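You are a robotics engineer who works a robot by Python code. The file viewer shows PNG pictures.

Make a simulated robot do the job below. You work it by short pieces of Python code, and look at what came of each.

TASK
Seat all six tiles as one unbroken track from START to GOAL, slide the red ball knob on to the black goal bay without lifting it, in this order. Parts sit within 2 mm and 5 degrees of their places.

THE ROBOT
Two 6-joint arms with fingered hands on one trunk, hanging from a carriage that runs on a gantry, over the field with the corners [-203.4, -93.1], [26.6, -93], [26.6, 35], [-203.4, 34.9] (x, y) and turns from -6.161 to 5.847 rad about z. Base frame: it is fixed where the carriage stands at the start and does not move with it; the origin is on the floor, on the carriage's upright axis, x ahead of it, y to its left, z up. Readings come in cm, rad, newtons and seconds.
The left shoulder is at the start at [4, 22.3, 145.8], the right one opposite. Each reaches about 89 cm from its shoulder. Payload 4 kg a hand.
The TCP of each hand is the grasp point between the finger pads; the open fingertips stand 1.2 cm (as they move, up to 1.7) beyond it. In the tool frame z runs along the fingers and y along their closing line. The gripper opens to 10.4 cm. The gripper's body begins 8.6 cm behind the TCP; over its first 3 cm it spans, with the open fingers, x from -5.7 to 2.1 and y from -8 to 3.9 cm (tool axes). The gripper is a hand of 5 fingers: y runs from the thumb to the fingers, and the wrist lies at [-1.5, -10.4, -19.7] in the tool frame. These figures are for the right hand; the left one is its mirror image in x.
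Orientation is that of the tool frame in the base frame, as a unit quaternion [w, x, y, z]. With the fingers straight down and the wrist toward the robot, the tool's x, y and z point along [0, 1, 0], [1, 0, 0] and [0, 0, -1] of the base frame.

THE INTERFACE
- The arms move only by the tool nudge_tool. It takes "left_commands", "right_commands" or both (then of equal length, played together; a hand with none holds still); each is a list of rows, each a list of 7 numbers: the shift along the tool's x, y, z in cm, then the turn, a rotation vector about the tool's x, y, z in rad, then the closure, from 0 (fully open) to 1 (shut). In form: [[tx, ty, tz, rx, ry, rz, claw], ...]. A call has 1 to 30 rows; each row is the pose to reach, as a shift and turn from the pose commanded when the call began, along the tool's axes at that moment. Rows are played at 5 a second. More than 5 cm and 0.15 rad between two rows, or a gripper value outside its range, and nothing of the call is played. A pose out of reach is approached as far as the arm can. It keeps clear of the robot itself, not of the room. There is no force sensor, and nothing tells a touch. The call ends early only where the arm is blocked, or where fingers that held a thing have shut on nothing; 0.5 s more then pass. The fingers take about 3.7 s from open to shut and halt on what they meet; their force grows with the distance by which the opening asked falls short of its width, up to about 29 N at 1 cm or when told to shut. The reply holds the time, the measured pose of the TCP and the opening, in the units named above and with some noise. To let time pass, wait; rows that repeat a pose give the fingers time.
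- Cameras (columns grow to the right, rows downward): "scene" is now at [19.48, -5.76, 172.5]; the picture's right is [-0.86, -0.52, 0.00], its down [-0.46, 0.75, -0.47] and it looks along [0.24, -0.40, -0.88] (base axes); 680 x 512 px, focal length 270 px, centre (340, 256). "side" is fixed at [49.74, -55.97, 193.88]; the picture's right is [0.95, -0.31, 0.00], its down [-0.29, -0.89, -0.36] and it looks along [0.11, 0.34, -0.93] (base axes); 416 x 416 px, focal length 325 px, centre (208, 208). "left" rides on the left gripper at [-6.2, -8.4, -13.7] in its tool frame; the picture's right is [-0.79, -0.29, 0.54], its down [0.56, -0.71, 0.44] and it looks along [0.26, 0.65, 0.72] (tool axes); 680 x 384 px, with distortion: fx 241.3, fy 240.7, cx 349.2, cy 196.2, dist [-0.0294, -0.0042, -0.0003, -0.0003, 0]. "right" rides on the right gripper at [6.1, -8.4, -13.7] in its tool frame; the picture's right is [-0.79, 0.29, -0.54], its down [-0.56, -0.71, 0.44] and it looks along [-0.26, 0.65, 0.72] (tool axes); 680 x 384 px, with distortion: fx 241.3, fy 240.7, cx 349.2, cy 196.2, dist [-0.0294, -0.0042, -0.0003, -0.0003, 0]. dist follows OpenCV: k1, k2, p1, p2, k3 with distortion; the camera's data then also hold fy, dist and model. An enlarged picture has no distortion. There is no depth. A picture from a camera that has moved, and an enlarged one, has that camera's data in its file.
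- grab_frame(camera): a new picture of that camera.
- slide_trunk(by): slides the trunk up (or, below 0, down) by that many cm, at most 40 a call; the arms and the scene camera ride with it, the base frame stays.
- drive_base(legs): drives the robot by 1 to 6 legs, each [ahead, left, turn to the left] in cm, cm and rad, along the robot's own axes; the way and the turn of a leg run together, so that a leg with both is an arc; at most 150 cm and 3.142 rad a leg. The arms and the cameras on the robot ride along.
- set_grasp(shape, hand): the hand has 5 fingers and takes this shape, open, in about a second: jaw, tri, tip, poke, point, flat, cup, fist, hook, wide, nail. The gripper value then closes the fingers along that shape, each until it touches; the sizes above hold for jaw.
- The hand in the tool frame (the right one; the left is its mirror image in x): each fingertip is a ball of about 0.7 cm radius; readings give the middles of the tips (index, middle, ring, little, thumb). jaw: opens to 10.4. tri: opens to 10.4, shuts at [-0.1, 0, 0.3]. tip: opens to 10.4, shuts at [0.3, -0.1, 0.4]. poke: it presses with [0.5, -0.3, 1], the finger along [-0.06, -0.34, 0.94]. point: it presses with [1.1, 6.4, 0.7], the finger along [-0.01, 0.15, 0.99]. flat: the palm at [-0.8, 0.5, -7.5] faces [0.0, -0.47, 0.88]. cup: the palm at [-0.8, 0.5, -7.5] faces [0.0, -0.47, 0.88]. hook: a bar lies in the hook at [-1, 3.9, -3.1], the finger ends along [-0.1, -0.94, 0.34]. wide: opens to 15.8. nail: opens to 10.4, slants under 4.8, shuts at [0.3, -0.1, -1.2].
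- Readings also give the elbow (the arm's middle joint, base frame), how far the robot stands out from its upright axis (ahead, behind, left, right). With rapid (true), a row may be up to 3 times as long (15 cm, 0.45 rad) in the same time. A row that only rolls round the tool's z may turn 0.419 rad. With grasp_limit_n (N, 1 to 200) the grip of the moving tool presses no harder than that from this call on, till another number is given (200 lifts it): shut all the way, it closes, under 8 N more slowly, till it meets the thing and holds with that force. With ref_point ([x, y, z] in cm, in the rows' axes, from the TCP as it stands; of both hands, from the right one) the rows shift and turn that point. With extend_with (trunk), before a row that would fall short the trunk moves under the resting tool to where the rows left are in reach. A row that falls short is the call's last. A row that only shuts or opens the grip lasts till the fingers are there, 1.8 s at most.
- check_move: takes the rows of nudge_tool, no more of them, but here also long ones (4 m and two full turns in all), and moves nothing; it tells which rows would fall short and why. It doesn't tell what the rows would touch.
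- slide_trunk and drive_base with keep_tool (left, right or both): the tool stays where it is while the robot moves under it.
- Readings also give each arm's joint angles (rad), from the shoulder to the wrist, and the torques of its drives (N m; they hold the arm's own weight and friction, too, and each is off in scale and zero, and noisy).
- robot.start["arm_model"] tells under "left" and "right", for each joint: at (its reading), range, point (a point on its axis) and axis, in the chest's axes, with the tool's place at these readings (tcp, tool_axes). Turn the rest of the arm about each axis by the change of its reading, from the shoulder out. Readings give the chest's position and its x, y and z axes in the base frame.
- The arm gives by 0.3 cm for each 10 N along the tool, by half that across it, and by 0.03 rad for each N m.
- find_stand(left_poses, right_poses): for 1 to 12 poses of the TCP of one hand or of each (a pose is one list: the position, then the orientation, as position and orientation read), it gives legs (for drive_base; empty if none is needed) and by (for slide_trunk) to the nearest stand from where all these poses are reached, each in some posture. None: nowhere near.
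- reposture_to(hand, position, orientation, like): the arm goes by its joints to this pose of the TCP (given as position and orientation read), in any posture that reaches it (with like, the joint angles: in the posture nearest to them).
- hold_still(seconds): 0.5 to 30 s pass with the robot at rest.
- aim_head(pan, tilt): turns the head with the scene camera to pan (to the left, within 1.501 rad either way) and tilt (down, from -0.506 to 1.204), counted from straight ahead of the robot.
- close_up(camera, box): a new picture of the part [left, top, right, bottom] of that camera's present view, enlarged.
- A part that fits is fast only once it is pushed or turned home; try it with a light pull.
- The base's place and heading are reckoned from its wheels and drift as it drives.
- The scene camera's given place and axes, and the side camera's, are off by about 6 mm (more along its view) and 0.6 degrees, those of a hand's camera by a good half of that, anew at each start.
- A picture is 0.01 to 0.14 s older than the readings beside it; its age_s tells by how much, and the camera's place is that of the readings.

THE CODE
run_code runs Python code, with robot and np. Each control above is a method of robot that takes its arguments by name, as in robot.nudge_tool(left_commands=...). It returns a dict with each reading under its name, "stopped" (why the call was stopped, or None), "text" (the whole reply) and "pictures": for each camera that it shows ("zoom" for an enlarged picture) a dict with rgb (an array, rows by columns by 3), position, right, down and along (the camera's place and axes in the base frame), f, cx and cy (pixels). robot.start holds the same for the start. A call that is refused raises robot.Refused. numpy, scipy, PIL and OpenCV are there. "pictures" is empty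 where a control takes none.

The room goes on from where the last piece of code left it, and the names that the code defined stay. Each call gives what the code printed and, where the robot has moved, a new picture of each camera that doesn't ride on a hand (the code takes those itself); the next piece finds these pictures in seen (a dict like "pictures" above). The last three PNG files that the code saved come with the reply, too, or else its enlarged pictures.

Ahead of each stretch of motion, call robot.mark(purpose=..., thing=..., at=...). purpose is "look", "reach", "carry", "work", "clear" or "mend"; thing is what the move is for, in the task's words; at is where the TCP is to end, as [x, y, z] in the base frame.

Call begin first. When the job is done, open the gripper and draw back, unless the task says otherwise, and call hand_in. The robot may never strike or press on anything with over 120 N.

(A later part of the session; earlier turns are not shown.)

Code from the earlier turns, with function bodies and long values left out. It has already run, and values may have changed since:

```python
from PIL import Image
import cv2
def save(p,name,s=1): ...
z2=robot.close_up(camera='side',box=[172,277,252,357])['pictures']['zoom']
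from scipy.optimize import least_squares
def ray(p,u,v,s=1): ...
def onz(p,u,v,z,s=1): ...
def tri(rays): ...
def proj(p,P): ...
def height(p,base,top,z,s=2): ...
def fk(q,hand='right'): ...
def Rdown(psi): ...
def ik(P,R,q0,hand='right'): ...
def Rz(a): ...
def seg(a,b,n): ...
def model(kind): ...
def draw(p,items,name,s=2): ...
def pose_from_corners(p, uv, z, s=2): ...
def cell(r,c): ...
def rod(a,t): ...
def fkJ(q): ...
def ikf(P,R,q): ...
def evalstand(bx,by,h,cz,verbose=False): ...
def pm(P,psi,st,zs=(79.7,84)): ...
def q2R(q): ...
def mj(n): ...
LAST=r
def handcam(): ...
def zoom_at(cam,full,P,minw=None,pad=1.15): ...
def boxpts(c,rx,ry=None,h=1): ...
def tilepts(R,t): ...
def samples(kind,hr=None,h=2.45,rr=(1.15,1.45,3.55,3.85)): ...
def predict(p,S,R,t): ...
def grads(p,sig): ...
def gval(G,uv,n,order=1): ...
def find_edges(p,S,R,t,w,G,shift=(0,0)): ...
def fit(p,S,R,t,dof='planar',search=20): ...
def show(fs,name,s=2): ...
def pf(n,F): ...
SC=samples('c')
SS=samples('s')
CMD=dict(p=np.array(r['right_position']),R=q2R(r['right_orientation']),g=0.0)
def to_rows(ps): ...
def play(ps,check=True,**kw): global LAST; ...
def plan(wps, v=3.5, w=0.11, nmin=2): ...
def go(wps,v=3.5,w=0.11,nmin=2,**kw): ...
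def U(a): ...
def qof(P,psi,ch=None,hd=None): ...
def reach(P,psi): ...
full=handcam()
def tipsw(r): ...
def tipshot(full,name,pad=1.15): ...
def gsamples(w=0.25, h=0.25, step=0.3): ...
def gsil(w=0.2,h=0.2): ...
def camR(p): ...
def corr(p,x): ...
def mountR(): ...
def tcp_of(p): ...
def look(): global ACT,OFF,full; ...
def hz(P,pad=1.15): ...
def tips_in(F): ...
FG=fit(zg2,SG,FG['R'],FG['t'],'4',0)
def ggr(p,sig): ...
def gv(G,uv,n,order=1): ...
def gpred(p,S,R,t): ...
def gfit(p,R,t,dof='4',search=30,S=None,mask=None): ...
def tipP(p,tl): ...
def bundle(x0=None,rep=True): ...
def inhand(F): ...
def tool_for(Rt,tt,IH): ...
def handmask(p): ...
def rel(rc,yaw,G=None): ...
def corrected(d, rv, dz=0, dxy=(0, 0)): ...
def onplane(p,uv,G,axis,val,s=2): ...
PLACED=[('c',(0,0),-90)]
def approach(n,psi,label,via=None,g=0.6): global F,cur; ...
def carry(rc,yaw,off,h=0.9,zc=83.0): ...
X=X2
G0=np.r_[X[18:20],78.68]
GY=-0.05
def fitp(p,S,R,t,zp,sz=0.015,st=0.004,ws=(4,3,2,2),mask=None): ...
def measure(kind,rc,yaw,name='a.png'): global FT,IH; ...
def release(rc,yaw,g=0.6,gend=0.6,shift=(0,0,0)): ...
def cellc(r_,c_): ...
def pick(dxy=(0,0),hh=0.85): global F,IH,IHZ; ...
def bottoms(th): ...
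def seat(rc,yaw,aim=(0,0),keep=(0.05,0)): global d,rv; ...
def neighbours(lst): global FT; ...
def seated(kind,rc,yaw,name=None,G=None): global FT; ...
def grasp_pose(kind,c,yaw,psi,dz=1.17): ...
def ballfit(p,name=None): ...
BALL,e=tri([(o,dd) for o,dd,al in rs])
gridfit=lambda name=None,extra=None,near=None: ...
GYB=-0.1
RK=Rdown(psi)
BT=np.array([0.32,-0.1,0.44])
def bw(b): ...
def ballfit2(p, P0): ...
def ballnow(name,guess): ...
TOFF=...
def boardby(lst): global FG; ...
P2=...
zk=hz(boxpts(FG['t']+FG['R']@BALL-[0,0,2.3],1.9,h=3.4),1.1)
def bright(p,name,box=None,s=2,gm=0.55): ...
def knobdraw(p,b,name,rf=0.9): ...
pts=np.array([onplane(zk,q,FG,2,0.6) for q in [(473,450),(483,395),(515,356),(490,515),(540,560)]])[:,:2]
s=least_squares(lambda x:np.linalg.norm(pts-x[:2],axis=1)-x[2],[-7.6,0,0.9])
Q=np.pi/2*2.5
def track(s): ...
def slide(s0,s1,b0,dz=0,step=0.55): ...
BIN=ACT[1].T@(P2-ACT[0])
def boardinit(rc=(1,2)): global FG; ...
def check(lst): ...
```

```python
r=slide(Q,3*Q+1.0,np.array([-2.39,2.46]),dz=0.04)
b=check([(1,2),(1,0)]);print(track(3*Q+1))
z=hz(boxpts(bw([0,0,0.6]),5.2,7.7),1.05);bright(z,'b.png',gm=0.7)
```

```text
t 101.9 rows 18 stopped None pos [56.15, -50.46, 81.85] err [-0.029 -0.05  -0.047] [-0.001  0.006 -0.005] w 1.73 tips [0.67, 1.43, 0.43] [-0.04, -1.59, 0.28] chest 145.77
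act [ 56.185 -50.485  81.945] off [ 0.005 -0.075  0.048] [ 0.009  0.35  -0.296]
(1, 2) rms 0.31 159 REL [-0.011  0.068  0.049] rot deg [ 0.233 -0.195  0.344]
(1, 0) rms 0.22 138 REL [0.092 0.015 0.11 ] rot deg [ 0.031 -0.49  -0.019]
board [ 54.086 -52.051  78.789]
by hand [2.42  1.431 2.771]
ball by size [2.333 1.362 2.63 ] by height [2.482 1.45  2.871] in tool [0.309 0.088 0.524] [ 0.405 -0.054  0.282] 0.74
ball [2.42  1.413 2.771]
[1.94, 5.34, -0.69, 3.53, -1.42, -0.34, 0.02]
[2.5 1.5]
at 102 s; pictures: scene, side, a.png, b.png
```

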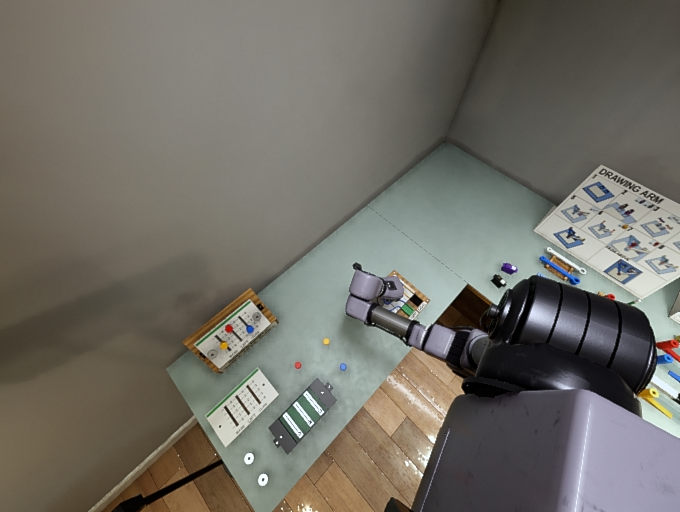

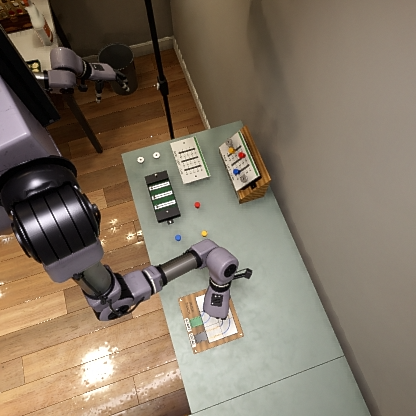

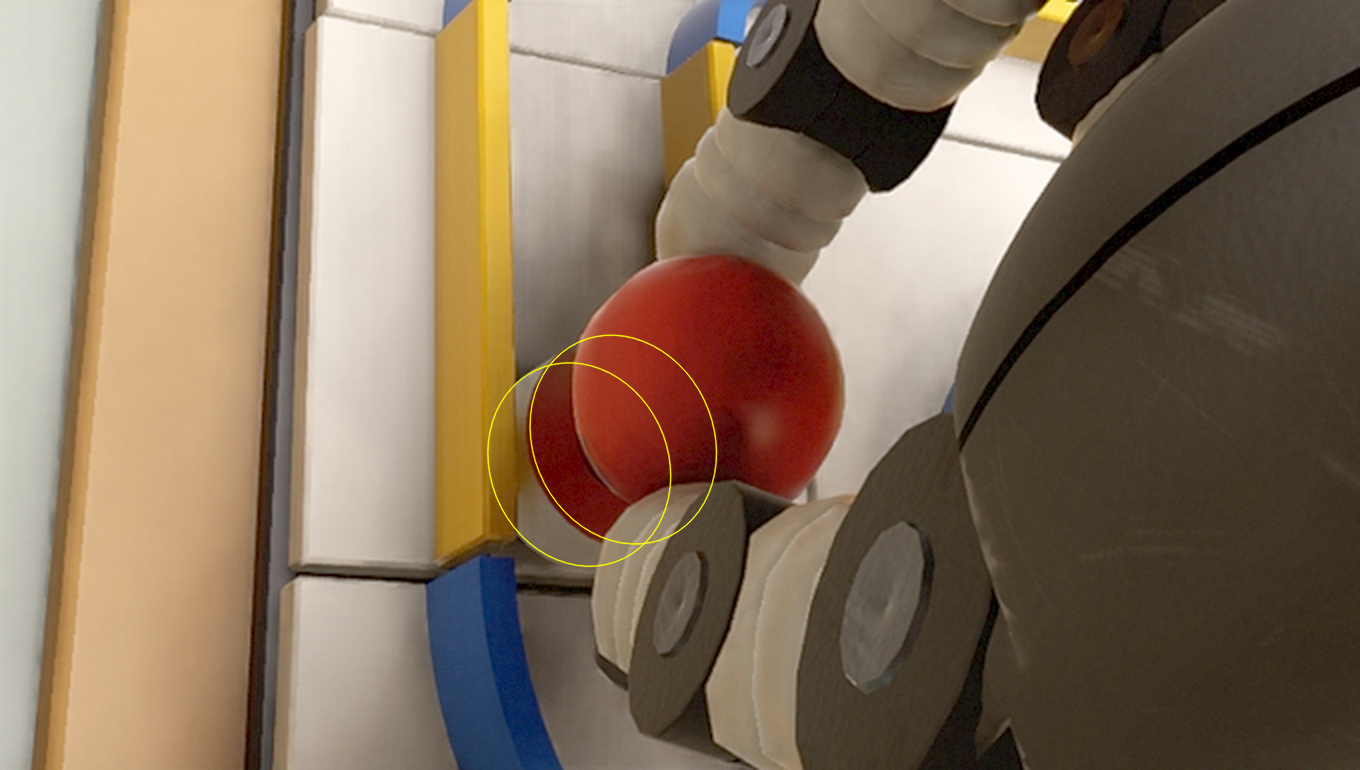

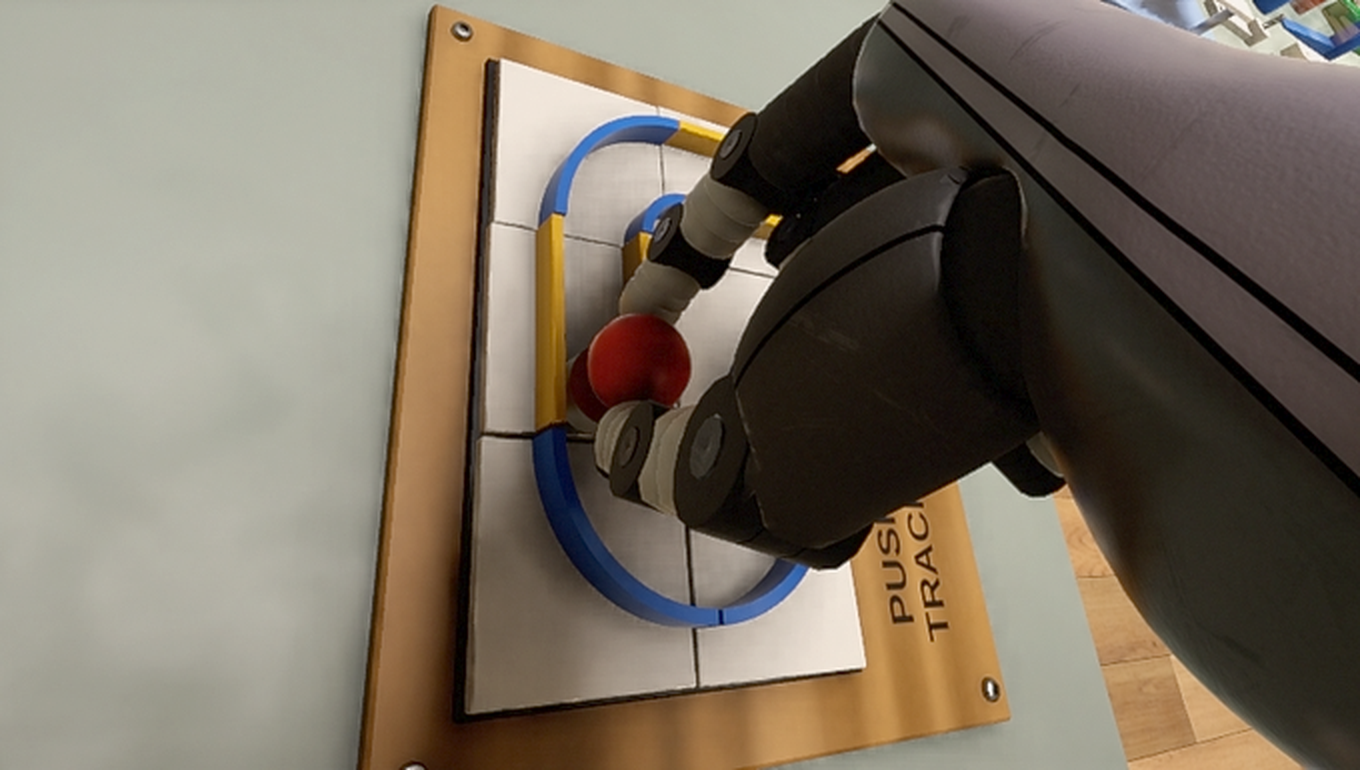

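```python
S1_=4*Q+5+3.0
r=slide(3*Q+1.0,S1_,np.array([2.46,1.45]),dz=0.0,step=0.6)
b=check([(1,2),(1,1),(1,0)]);print(track(S1_))
if abs(b-np.r_[track(S1_),2.85]).max()<0.22:
    r=slide(S1_,4*Q+5+7.68,b[:2],dz=float(np.clip(2.82-b[2],-0.1,0.03)),step=0.7)
    b=check([(1,2),(1,1),(1,0),(0,2),(0,1)])
    z=hz(boxpts(bw([-2,0,0.6]),7.2,7.7),1.05);bright(z,'b.png',gm=0.7)
```

```text
t 106.1 rows 20 stopped None pos [50.6, -56.62, 81.85] err [-0.108  0.231 -0.047] [-0.003  0.007 -0.005] w 1.87 tips [0.67, 1.43, 0.43] [0.16, -1.66, 0.24] chest 145.77
act [ 50.775 -56.962  81.935] off [ 0.067 -0.112  0.038] [-0.066  0.496 -0.237]
(1, 1) rms 0.54 194 REL [-0.056 -0.036 -0.118] rot deg [-0.194 -0.639  0.716]
(1, 2) rms 0.26 174 REL [-0.044  0.021 -0.042] rot deg [ 0.284 -0.136 -0.259]
(1, 0) rms 0.30 48 REL [-0.033 -0.189 -0.39 ] rot deg [-9.505 -0.003  0.604]
board [ 54.114 -52.243  78.592]
by hand [-3.    -4.872  2.957]
ball by size [-2.992 -4.919  2.925] by height [-3.025 -4.939  2.871] in tool [0.384 0.028 0.415] [0.363 0.06  0.469] 0.62
ball [-2.972 -4.907  2.957]
[-0.04, 7.28, -0.61, 3.26, -1.47, -0.26, 0.01]
[-3. -5.]
t 108.2 rows 8 stopped None pos [45.96, -56.89, 81.92] err [-0.04   0.045  0.123] [-0.003  0.007 -0.005] w 1.79 tips [0.67, 1.43, 0.43] [-0.03, -1.61, 0.38] chest 145.77
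act [ 46.071 -56.893  82.037] off [0.071 0.042 0.24 ] [-0.008  0.416 -0.269]
(0, 1) rms 0.36 180 REL [-0.054  0.004  0.002] rot deg [ 0.822  0.178 -0.093]
(0, 2) rms 0.46 190 REL [-0.108  0.043 -0.003] rot deg [-0.22   0.011  0.197]
(1, 1) rms 0.32 176 REL [-0.027  0.021  0.071] rot deg [ 0.663 -0.178  0.684]
(1, 2) rms 0.23 193 REL [-0.064  0.075  0.129] rot deg [ 0.412  0.074 -0.381]
(1, 0) rms 0.32 31 REL [0.006 0.075 0.268] rot deg [ 1.824 -1.17  -0.073]
board [ 54.182 -52.063  78.781]
by hand [-7.77  -4.997  2.87 ]
ball by size [-7.849 -5.067  2.709] by height [-7.748 -5.007  2.871] in tool [0.317 0.085 0.545] [ 0.381 -0.011  0.382] 0.61
ball [-7.749 -5.008  2.87 ]
[-1.81, 6.79, -0.65, 2.94, -1.33, -0.31, 0.01]
at 108 s; pictures: scene, side, a.png, b.png
```

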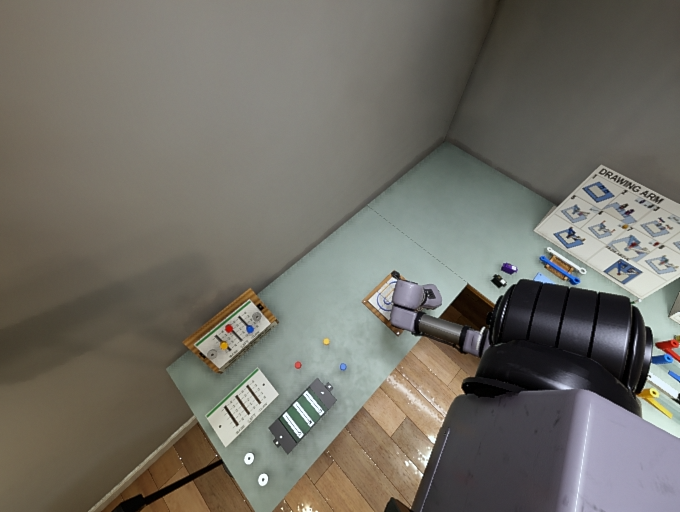

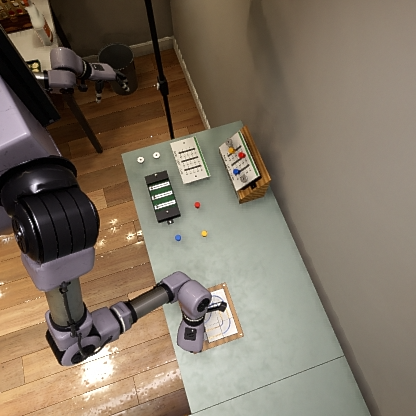

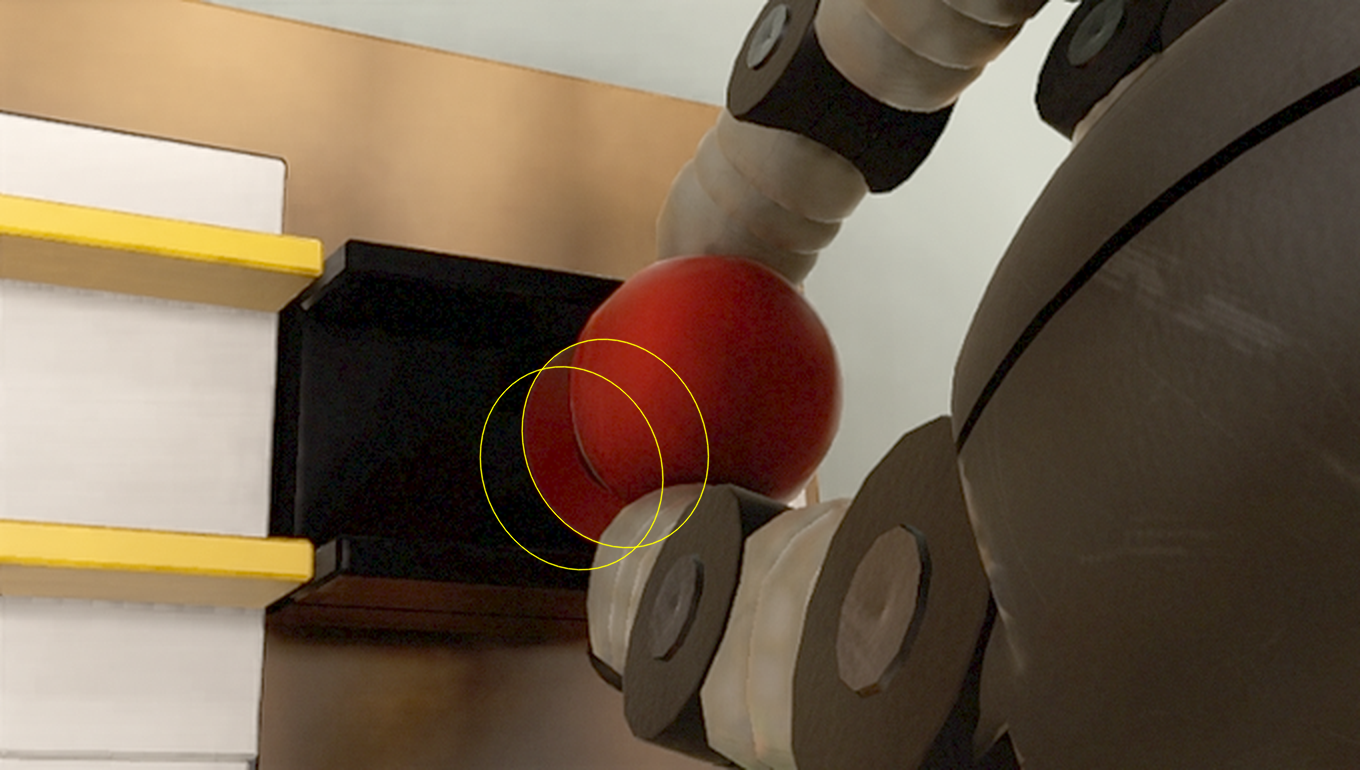

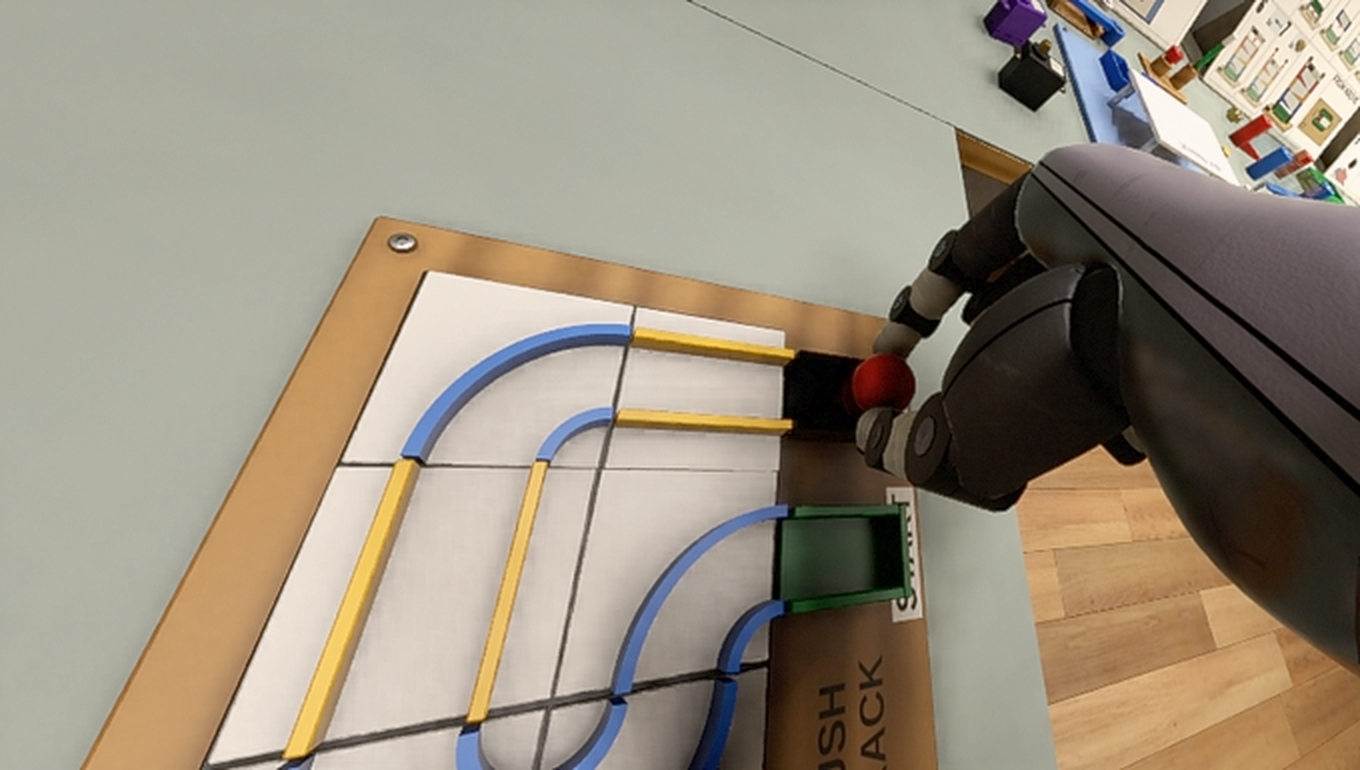

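```python
p0=CMD['p'].copy();pe=np.array([39,-61,97.])
robot.mark(purpose='clear',thing='red ball knob',at=list(pe))
r=play([(p0,RK,0.58)])
r=go([(p0+[0,0,3.5],RK,0.5),(pe,Rdown(-105),0.0)],v=2.5)
look()
sd=robot.grab_frame(camera='side')['pictures']['side']
zf=corr(robot.close_up(camera='side',box=[172,277,252,357])['pictures']['zoom'],X[43:49]);save(zf,'a.png',2)
gridfit('b.png')
for k_,rc_,y_ in PLACED: seated(k_,rc_,y_)
P,P2=ballnow('c.png',FG['t']+FG['R']@[-7.7,-5,2.87])
Gs=gfit(corr(z2,X[43:49]),Rz(GY),G0,'planar',10)
for k_,rc_,y_ in PLACED:
    FT=fit(zf,{'c':SC,'s':SS}[k_],Gs['R']@Rz(y_),Gs['t']+Gs['R']@cellc(*rc_),'planar',0);print('side',rc_,end=' ');rel(rc_,y_,Gs)
```

```text
t 109.7 rows 1 stopped None pos [45.93, -56.9, 81.91] err [-0.07   0.035  0.113] [-0.003  0.007 -0.005] w 4.36 tips [0.82, 2.82, 0.43] [-0.04, -2.88, 0.26] chest 145.77
Traceback (most recent call last):
  File "code60", line 4, in <module>
    r=go([(p0+[0,0,3.5],RK,0.5),(pe,Rdown(-105),0.0)],v=2.5)
  File "code13", line 33, in go
    def go(wps,v=3.5,w=0.11,nmin=2,**kw): return play(plan(wps,v,w,nmin),**kw)
                                                 ~~~~^^^^^^^^^^^^^^^^^^^^^^^^^
  File "code13", line 13, in play
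    if not ck.startswith('every row'): raise RuntimeError(ck)
                                       ^^^^^^^^^^^^^^^^^^^^^^
RuntimeError: right hand would fall short: row 10, 11 (row 10: joint 1 at its end (1 is at the shoulder); short by 1.3 cm and 0.017 rad; the last pose is in reach with the trunk moved by 5.0 cm; with extend_with the robot looks for a place from which the rows are in reach)
right fingertips at the last pose, as now bent (base frame): [[39.1, -63.9, 96.7], [38.2, -60.3, 101.9], [36.7, -59.6, 102.7], [35.3, -59.0, 103.3], [39.8, -58.2, 96.8]]
at 110 s; pictures: scene, side
```

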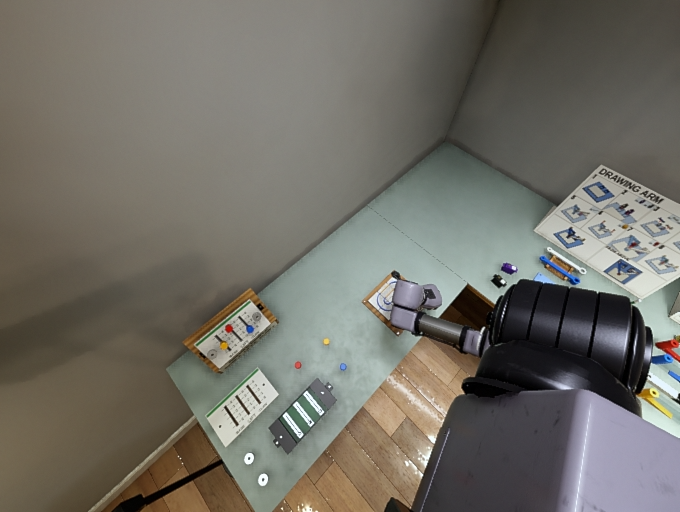

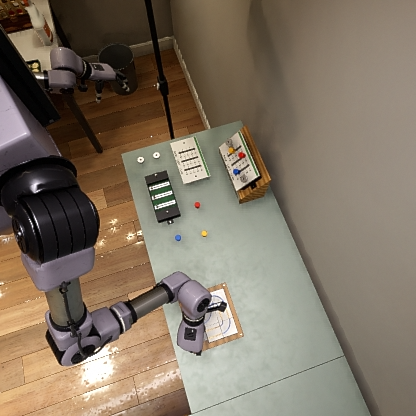

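```python
for pe,ps_ in (([41,-62,94.],-105),([42,-63,94.],-105),([44,-64,95.],-105),([46,-62,95.],-110)):
    pe=np.array(pe);ps=plan([(p0+[0,0,3.5],RK,0.5),(pe,Rdown(ps_),0.0)],v=2.5)
    if qof(pe,ps_)[2]>0.05 and robot.check_move(right_commands=to_rows(ps))['text'].startswith('every'):break
print(pe,qof(pe,ps_)[0])
robot.mark(purpose='clear',thing='red ball knob',at=list(pe))
r=play(ps)
look()
zf=corr(robot.close_up(camera='side',box=[172,277,252,357])['pictures']['zoom'],X[43:49]);save(zf,'a.png',2)
gridfit('b.png')
for k_,rc_,y_ in PLACED: seated(k_,rc_,y_)
P,P2=ballnow('c.png',FG['t']+FG['R']@[-7.7,-5,2.87])
Gs=gfit(corr(z2,X[43:49]),Rz(GY),G0,'planar',10)
for k_,rc_,y_ in PLACED:
    FT=fit(zf,{'c':SC,'s':SS}[k_],Gs['R']@Rz(y_),Gs['t']+Gs['R']@cellc(*rc_),'planar',0);print('side',rc_,end=' ');rel(rc_,y_,Gs)
```

```text
[ 46. -62.  95.] [-0.965  0.899  0.     2.136  0.27  -1.633  2.745]
t 112.4 rows 11 stopped None pos [46.07, -61.99, 95.01] err [0.07 0.01 0.01] [-0.002  0.002 -0.003] w 9.37 tips [1.16, 5.49, 0.39] [-0.07, -5.62, 0.2] chest 145.77
act [ 46.126 -61.891  95.056] off [0.126 0.109 0.056] [-0.063  0.26   0.008]
grid [ 54.128 -51.831  78.727] yaw -0.17 n [0. 0. 1.] rms 0.08 28
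numpy/_core/fromnumeric.py:3860: RuntimeWarning: Mean of empty slice.
  return _methods._mean(a, axis=axis, dtype=dtype,
numpy/_core/_methods.py:144: RuntimeWarning: invalid value encountered in scalar divide
  ret = ret.dtype.type(ret / rcount)
(0, 0) rms 0.00 0 REL [-0.  0.  0.] rot deg [ 0.  0. -0.]
(0, 1) rms 0.43 86 REL [ 0.032 -0.212 -0.139] rot deg [-0.865 -0.861 -0.056]
(0, 2) rms 0.37 159 REL [-0.025 -0.075  0.121] rot deg [1.483 0.558 0.197]
(1, 1) rms 0.27 89 REL [ 0.042 -0.149 -0.124] rot deg [-2.226  0.151  0.387]
(1, 2) rms 0.27 167 REL [ 0.014 -0.119 -0.134] rot deg [-0.011  0.011 -0.394]
(1, 0) rms 0.00 0 REL [-0.  0.  0.] rot deg [0. 0. 0.]
ball by size [-7.749 -5.132  2.688] by height [-7.693 -5.126  2.871] in tool [-1.416 -4.769 13.633] [-1.367 -4.793 13.45 ] 0.9
side (0, 0) REL [0.031 0.032 0.   ] rot deg [0.    0.    0.298]
side (0, 1) REL [0.008 0.023 0.   ] rot deg [ 0.     0.    -0.098]
side (0, 2) REL [-0.037  0.063  0.   ] rot deg [0.   0.   0.62]
side (1, 1) REL [ 0.045 -0.036  0.   ] rot deg [0.    0.    0.362]
side (1, 2) REL [0.006 0.03  0.   ] rot deg [ 0.     0.    -0.684]
side (1, 0) REL [0.054 0.029 0.   ] rot deg [ 0.    0.   -0.02]
at 113 s; pictures: scene, side, a.png, b.png, c.png
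```

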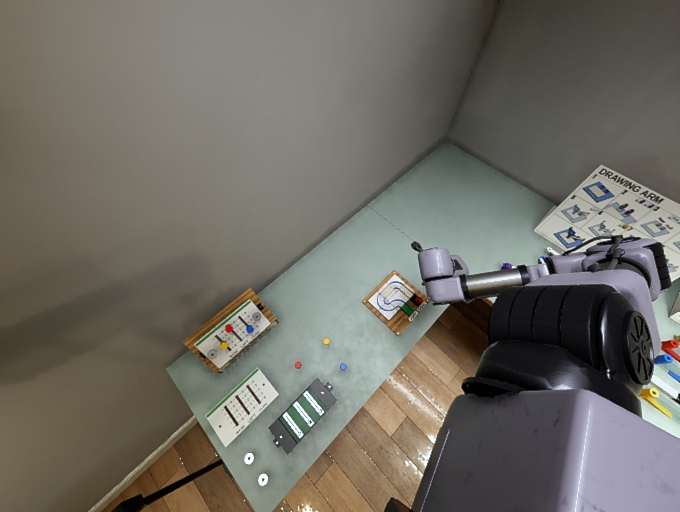

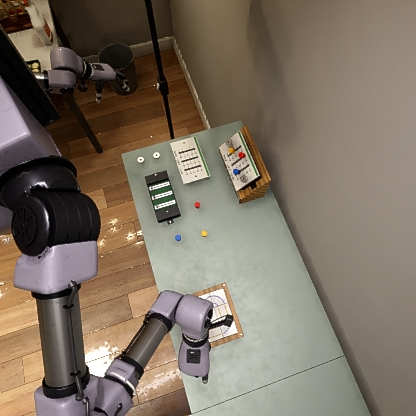

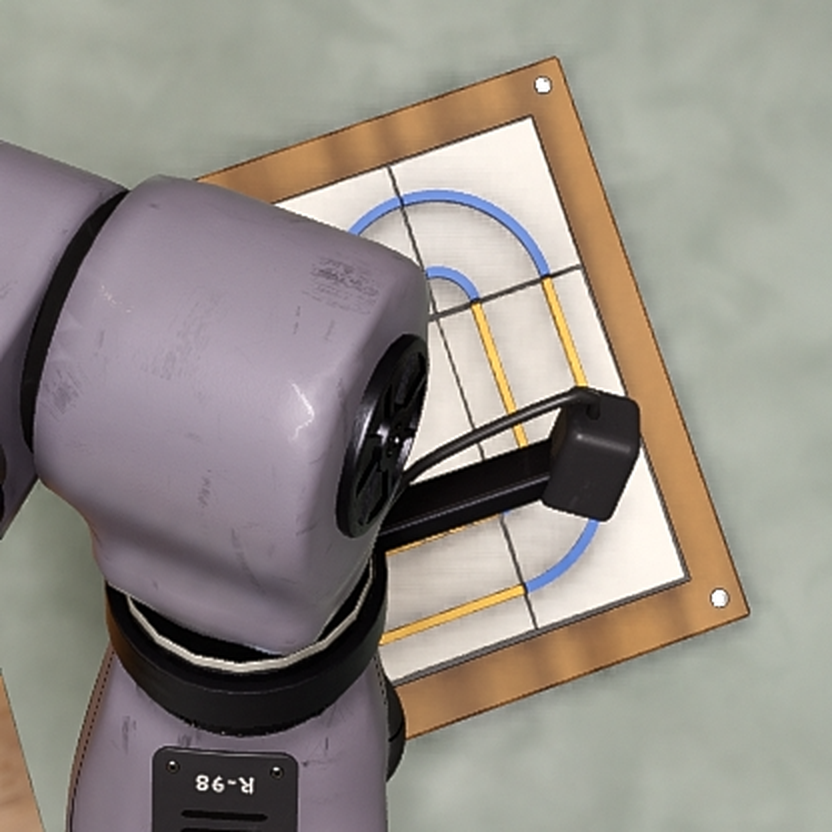

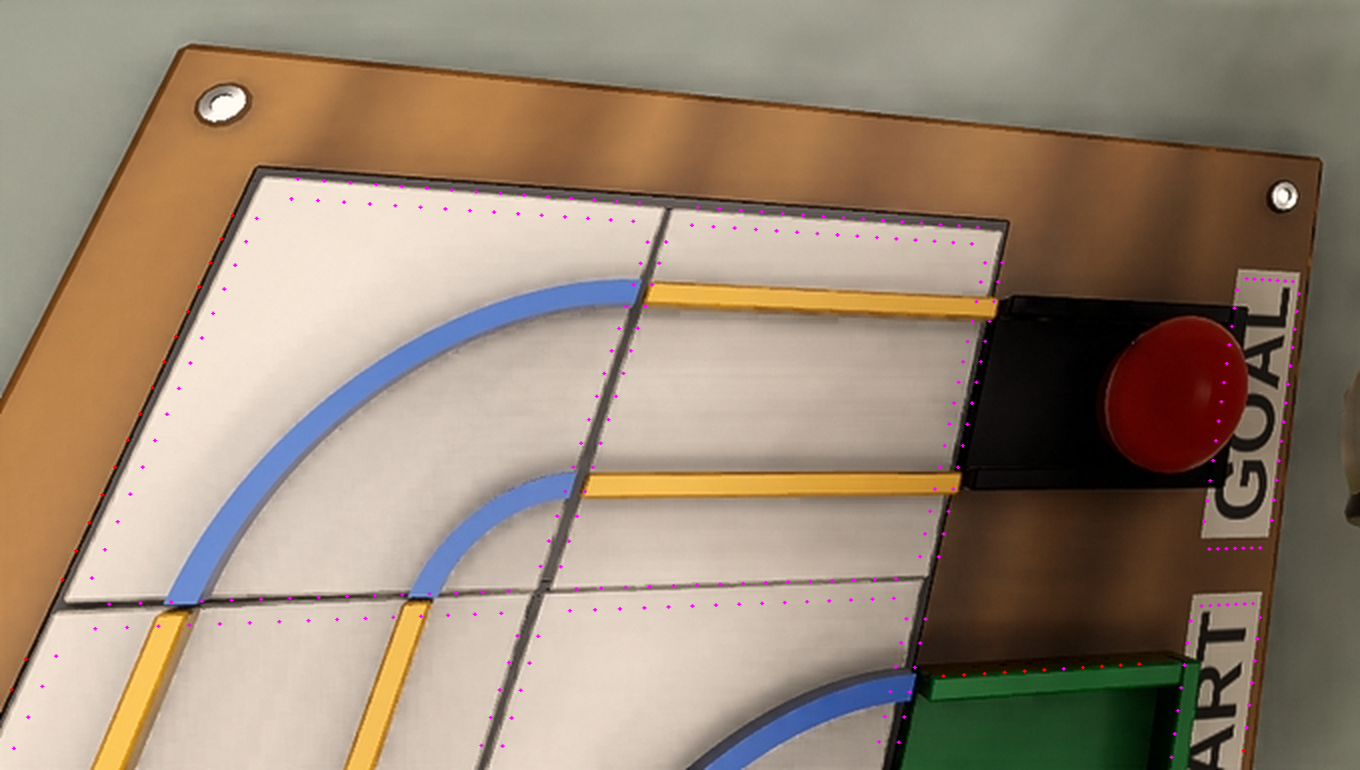

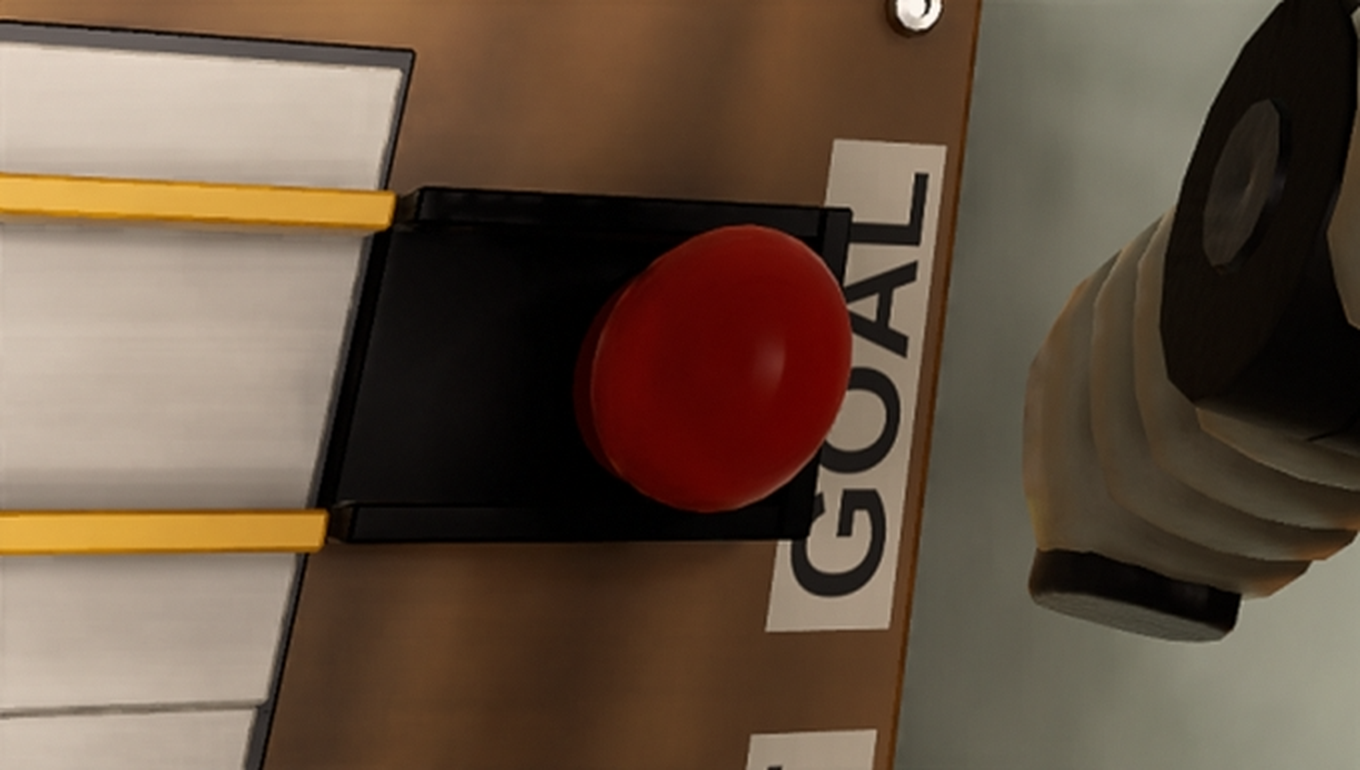

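```python
sc=robot.grab_frame(camera='scene')['pictures']['scene']
zE=corr(zoom_at('scene',sc,boxpts([52,-51.5,78.5],9)),X[31:37]);save(zE,'a.png',2)
mk=np.zeros(zE['rgb'].shape[:2],np.uint8);cv2.fillConvexPoly(mk,cv2.convexHull(proj(zE,boxpts(G0+[0,0,0.3],5,7.5,h=0.3)).astype(np.int32)),1)
Ge=gfit(zE,Rz(GY),G0,'planar',10,mask=mk);pf('G',Ge)
for k_,rc_,y_ in PLACED:
    FT=fit(zE,{'c':SC,'s':SS}[k_],Ge['R']@Rz(y_),Ge['t']+Ge['R']@cellc(*rc_),'planar',0);print(rc_,round(FT['rms'],2),end=' ');rel(rc_,y_,Ge)
o,dd,al,fr=ballfit(zE);print('ball',Ge['R'].T@(o+dd*(Ge['t'][2]+2.87-o[2])/dd[2]-Ge['t']),fr)
sd=robot.grab_frame(camera='side')['pictures']['side']
Image.fromarray(np.hstack([robot.start['pictures']['side']['rgb'][110:260,110:290],sd['rgb'][110:260,110:290]]).astype(np.uint8)).resize((1440,600),Image.LANCZOS).save('b.png')
```

```text
G [ 54.039 -52.084  78.68 ] yaw -0.17 n [0. 0. 1.] rms 0.28 114
(0, 0) 0.26 REL [0.047 0.049 0.   ] rot deg [0.    0.    0.061]
(0, 1) 0.35 REL [ 0.044 -0.052  0.   ] rot deg [0.    0.    0.063]
(0, 2) 0.36 REL [-0.001  0.036  0.   ] rot deg [0.    0.    0.225]
(1, 1) 0.38 REL [ 0.046 -0.023  0.   ] rot deg [0.    0.    0.727]
(1, 2) 0.23 REL [0.016 0.01  0.   ] rot deg [ 0.     0.    -0.371]
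(1, 0) 0.17 REL [0.048 0.042 0.   ] rot deg [0.    0.    0.178]
ball [-7.693 -5.017  2.87 ] 0.6236559139784946
at 113 s; pictures: a.png, b.png
```

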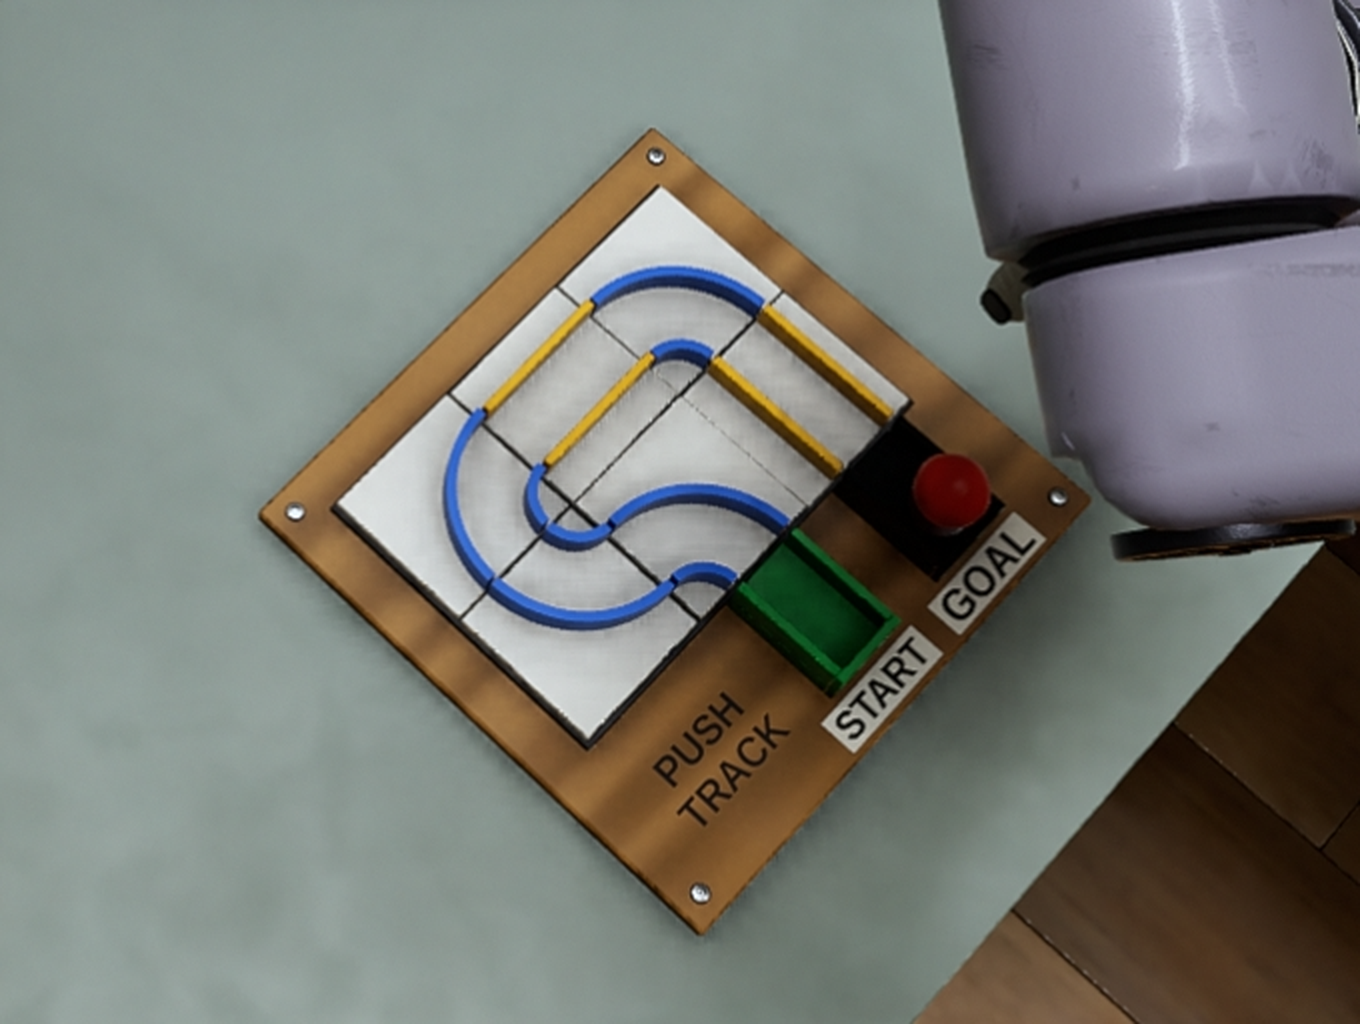

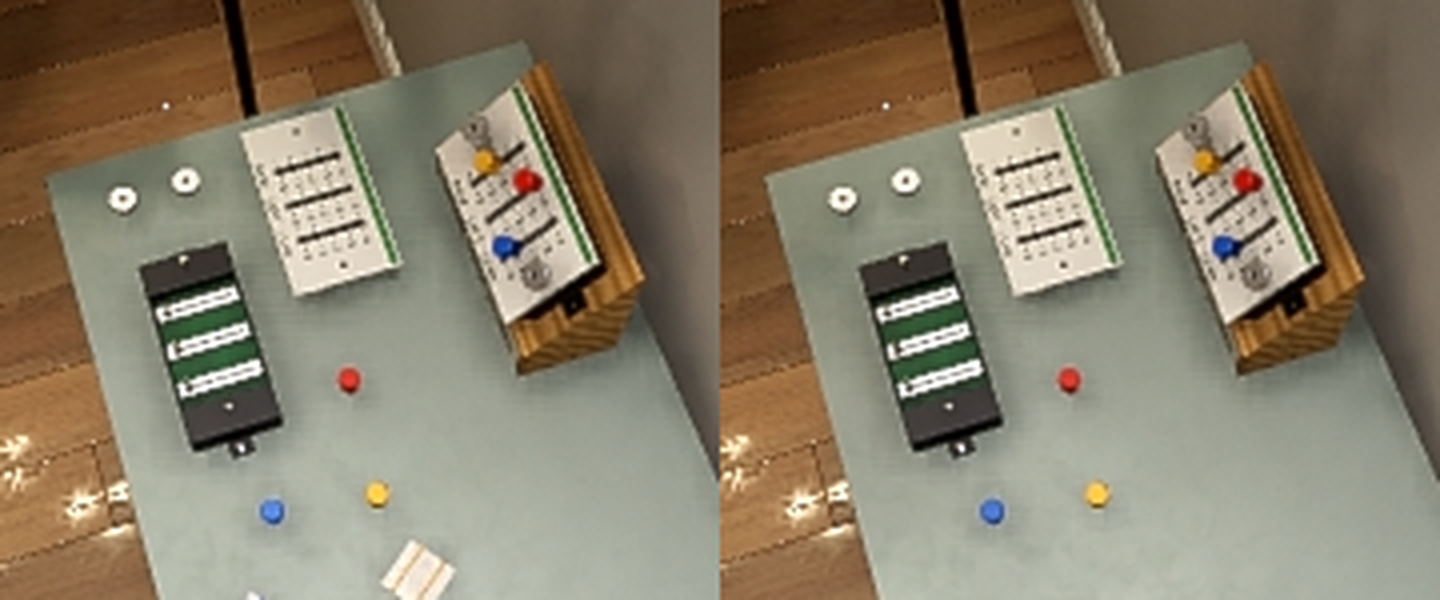

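Request:
hand_in()

```text
Handed in.
```

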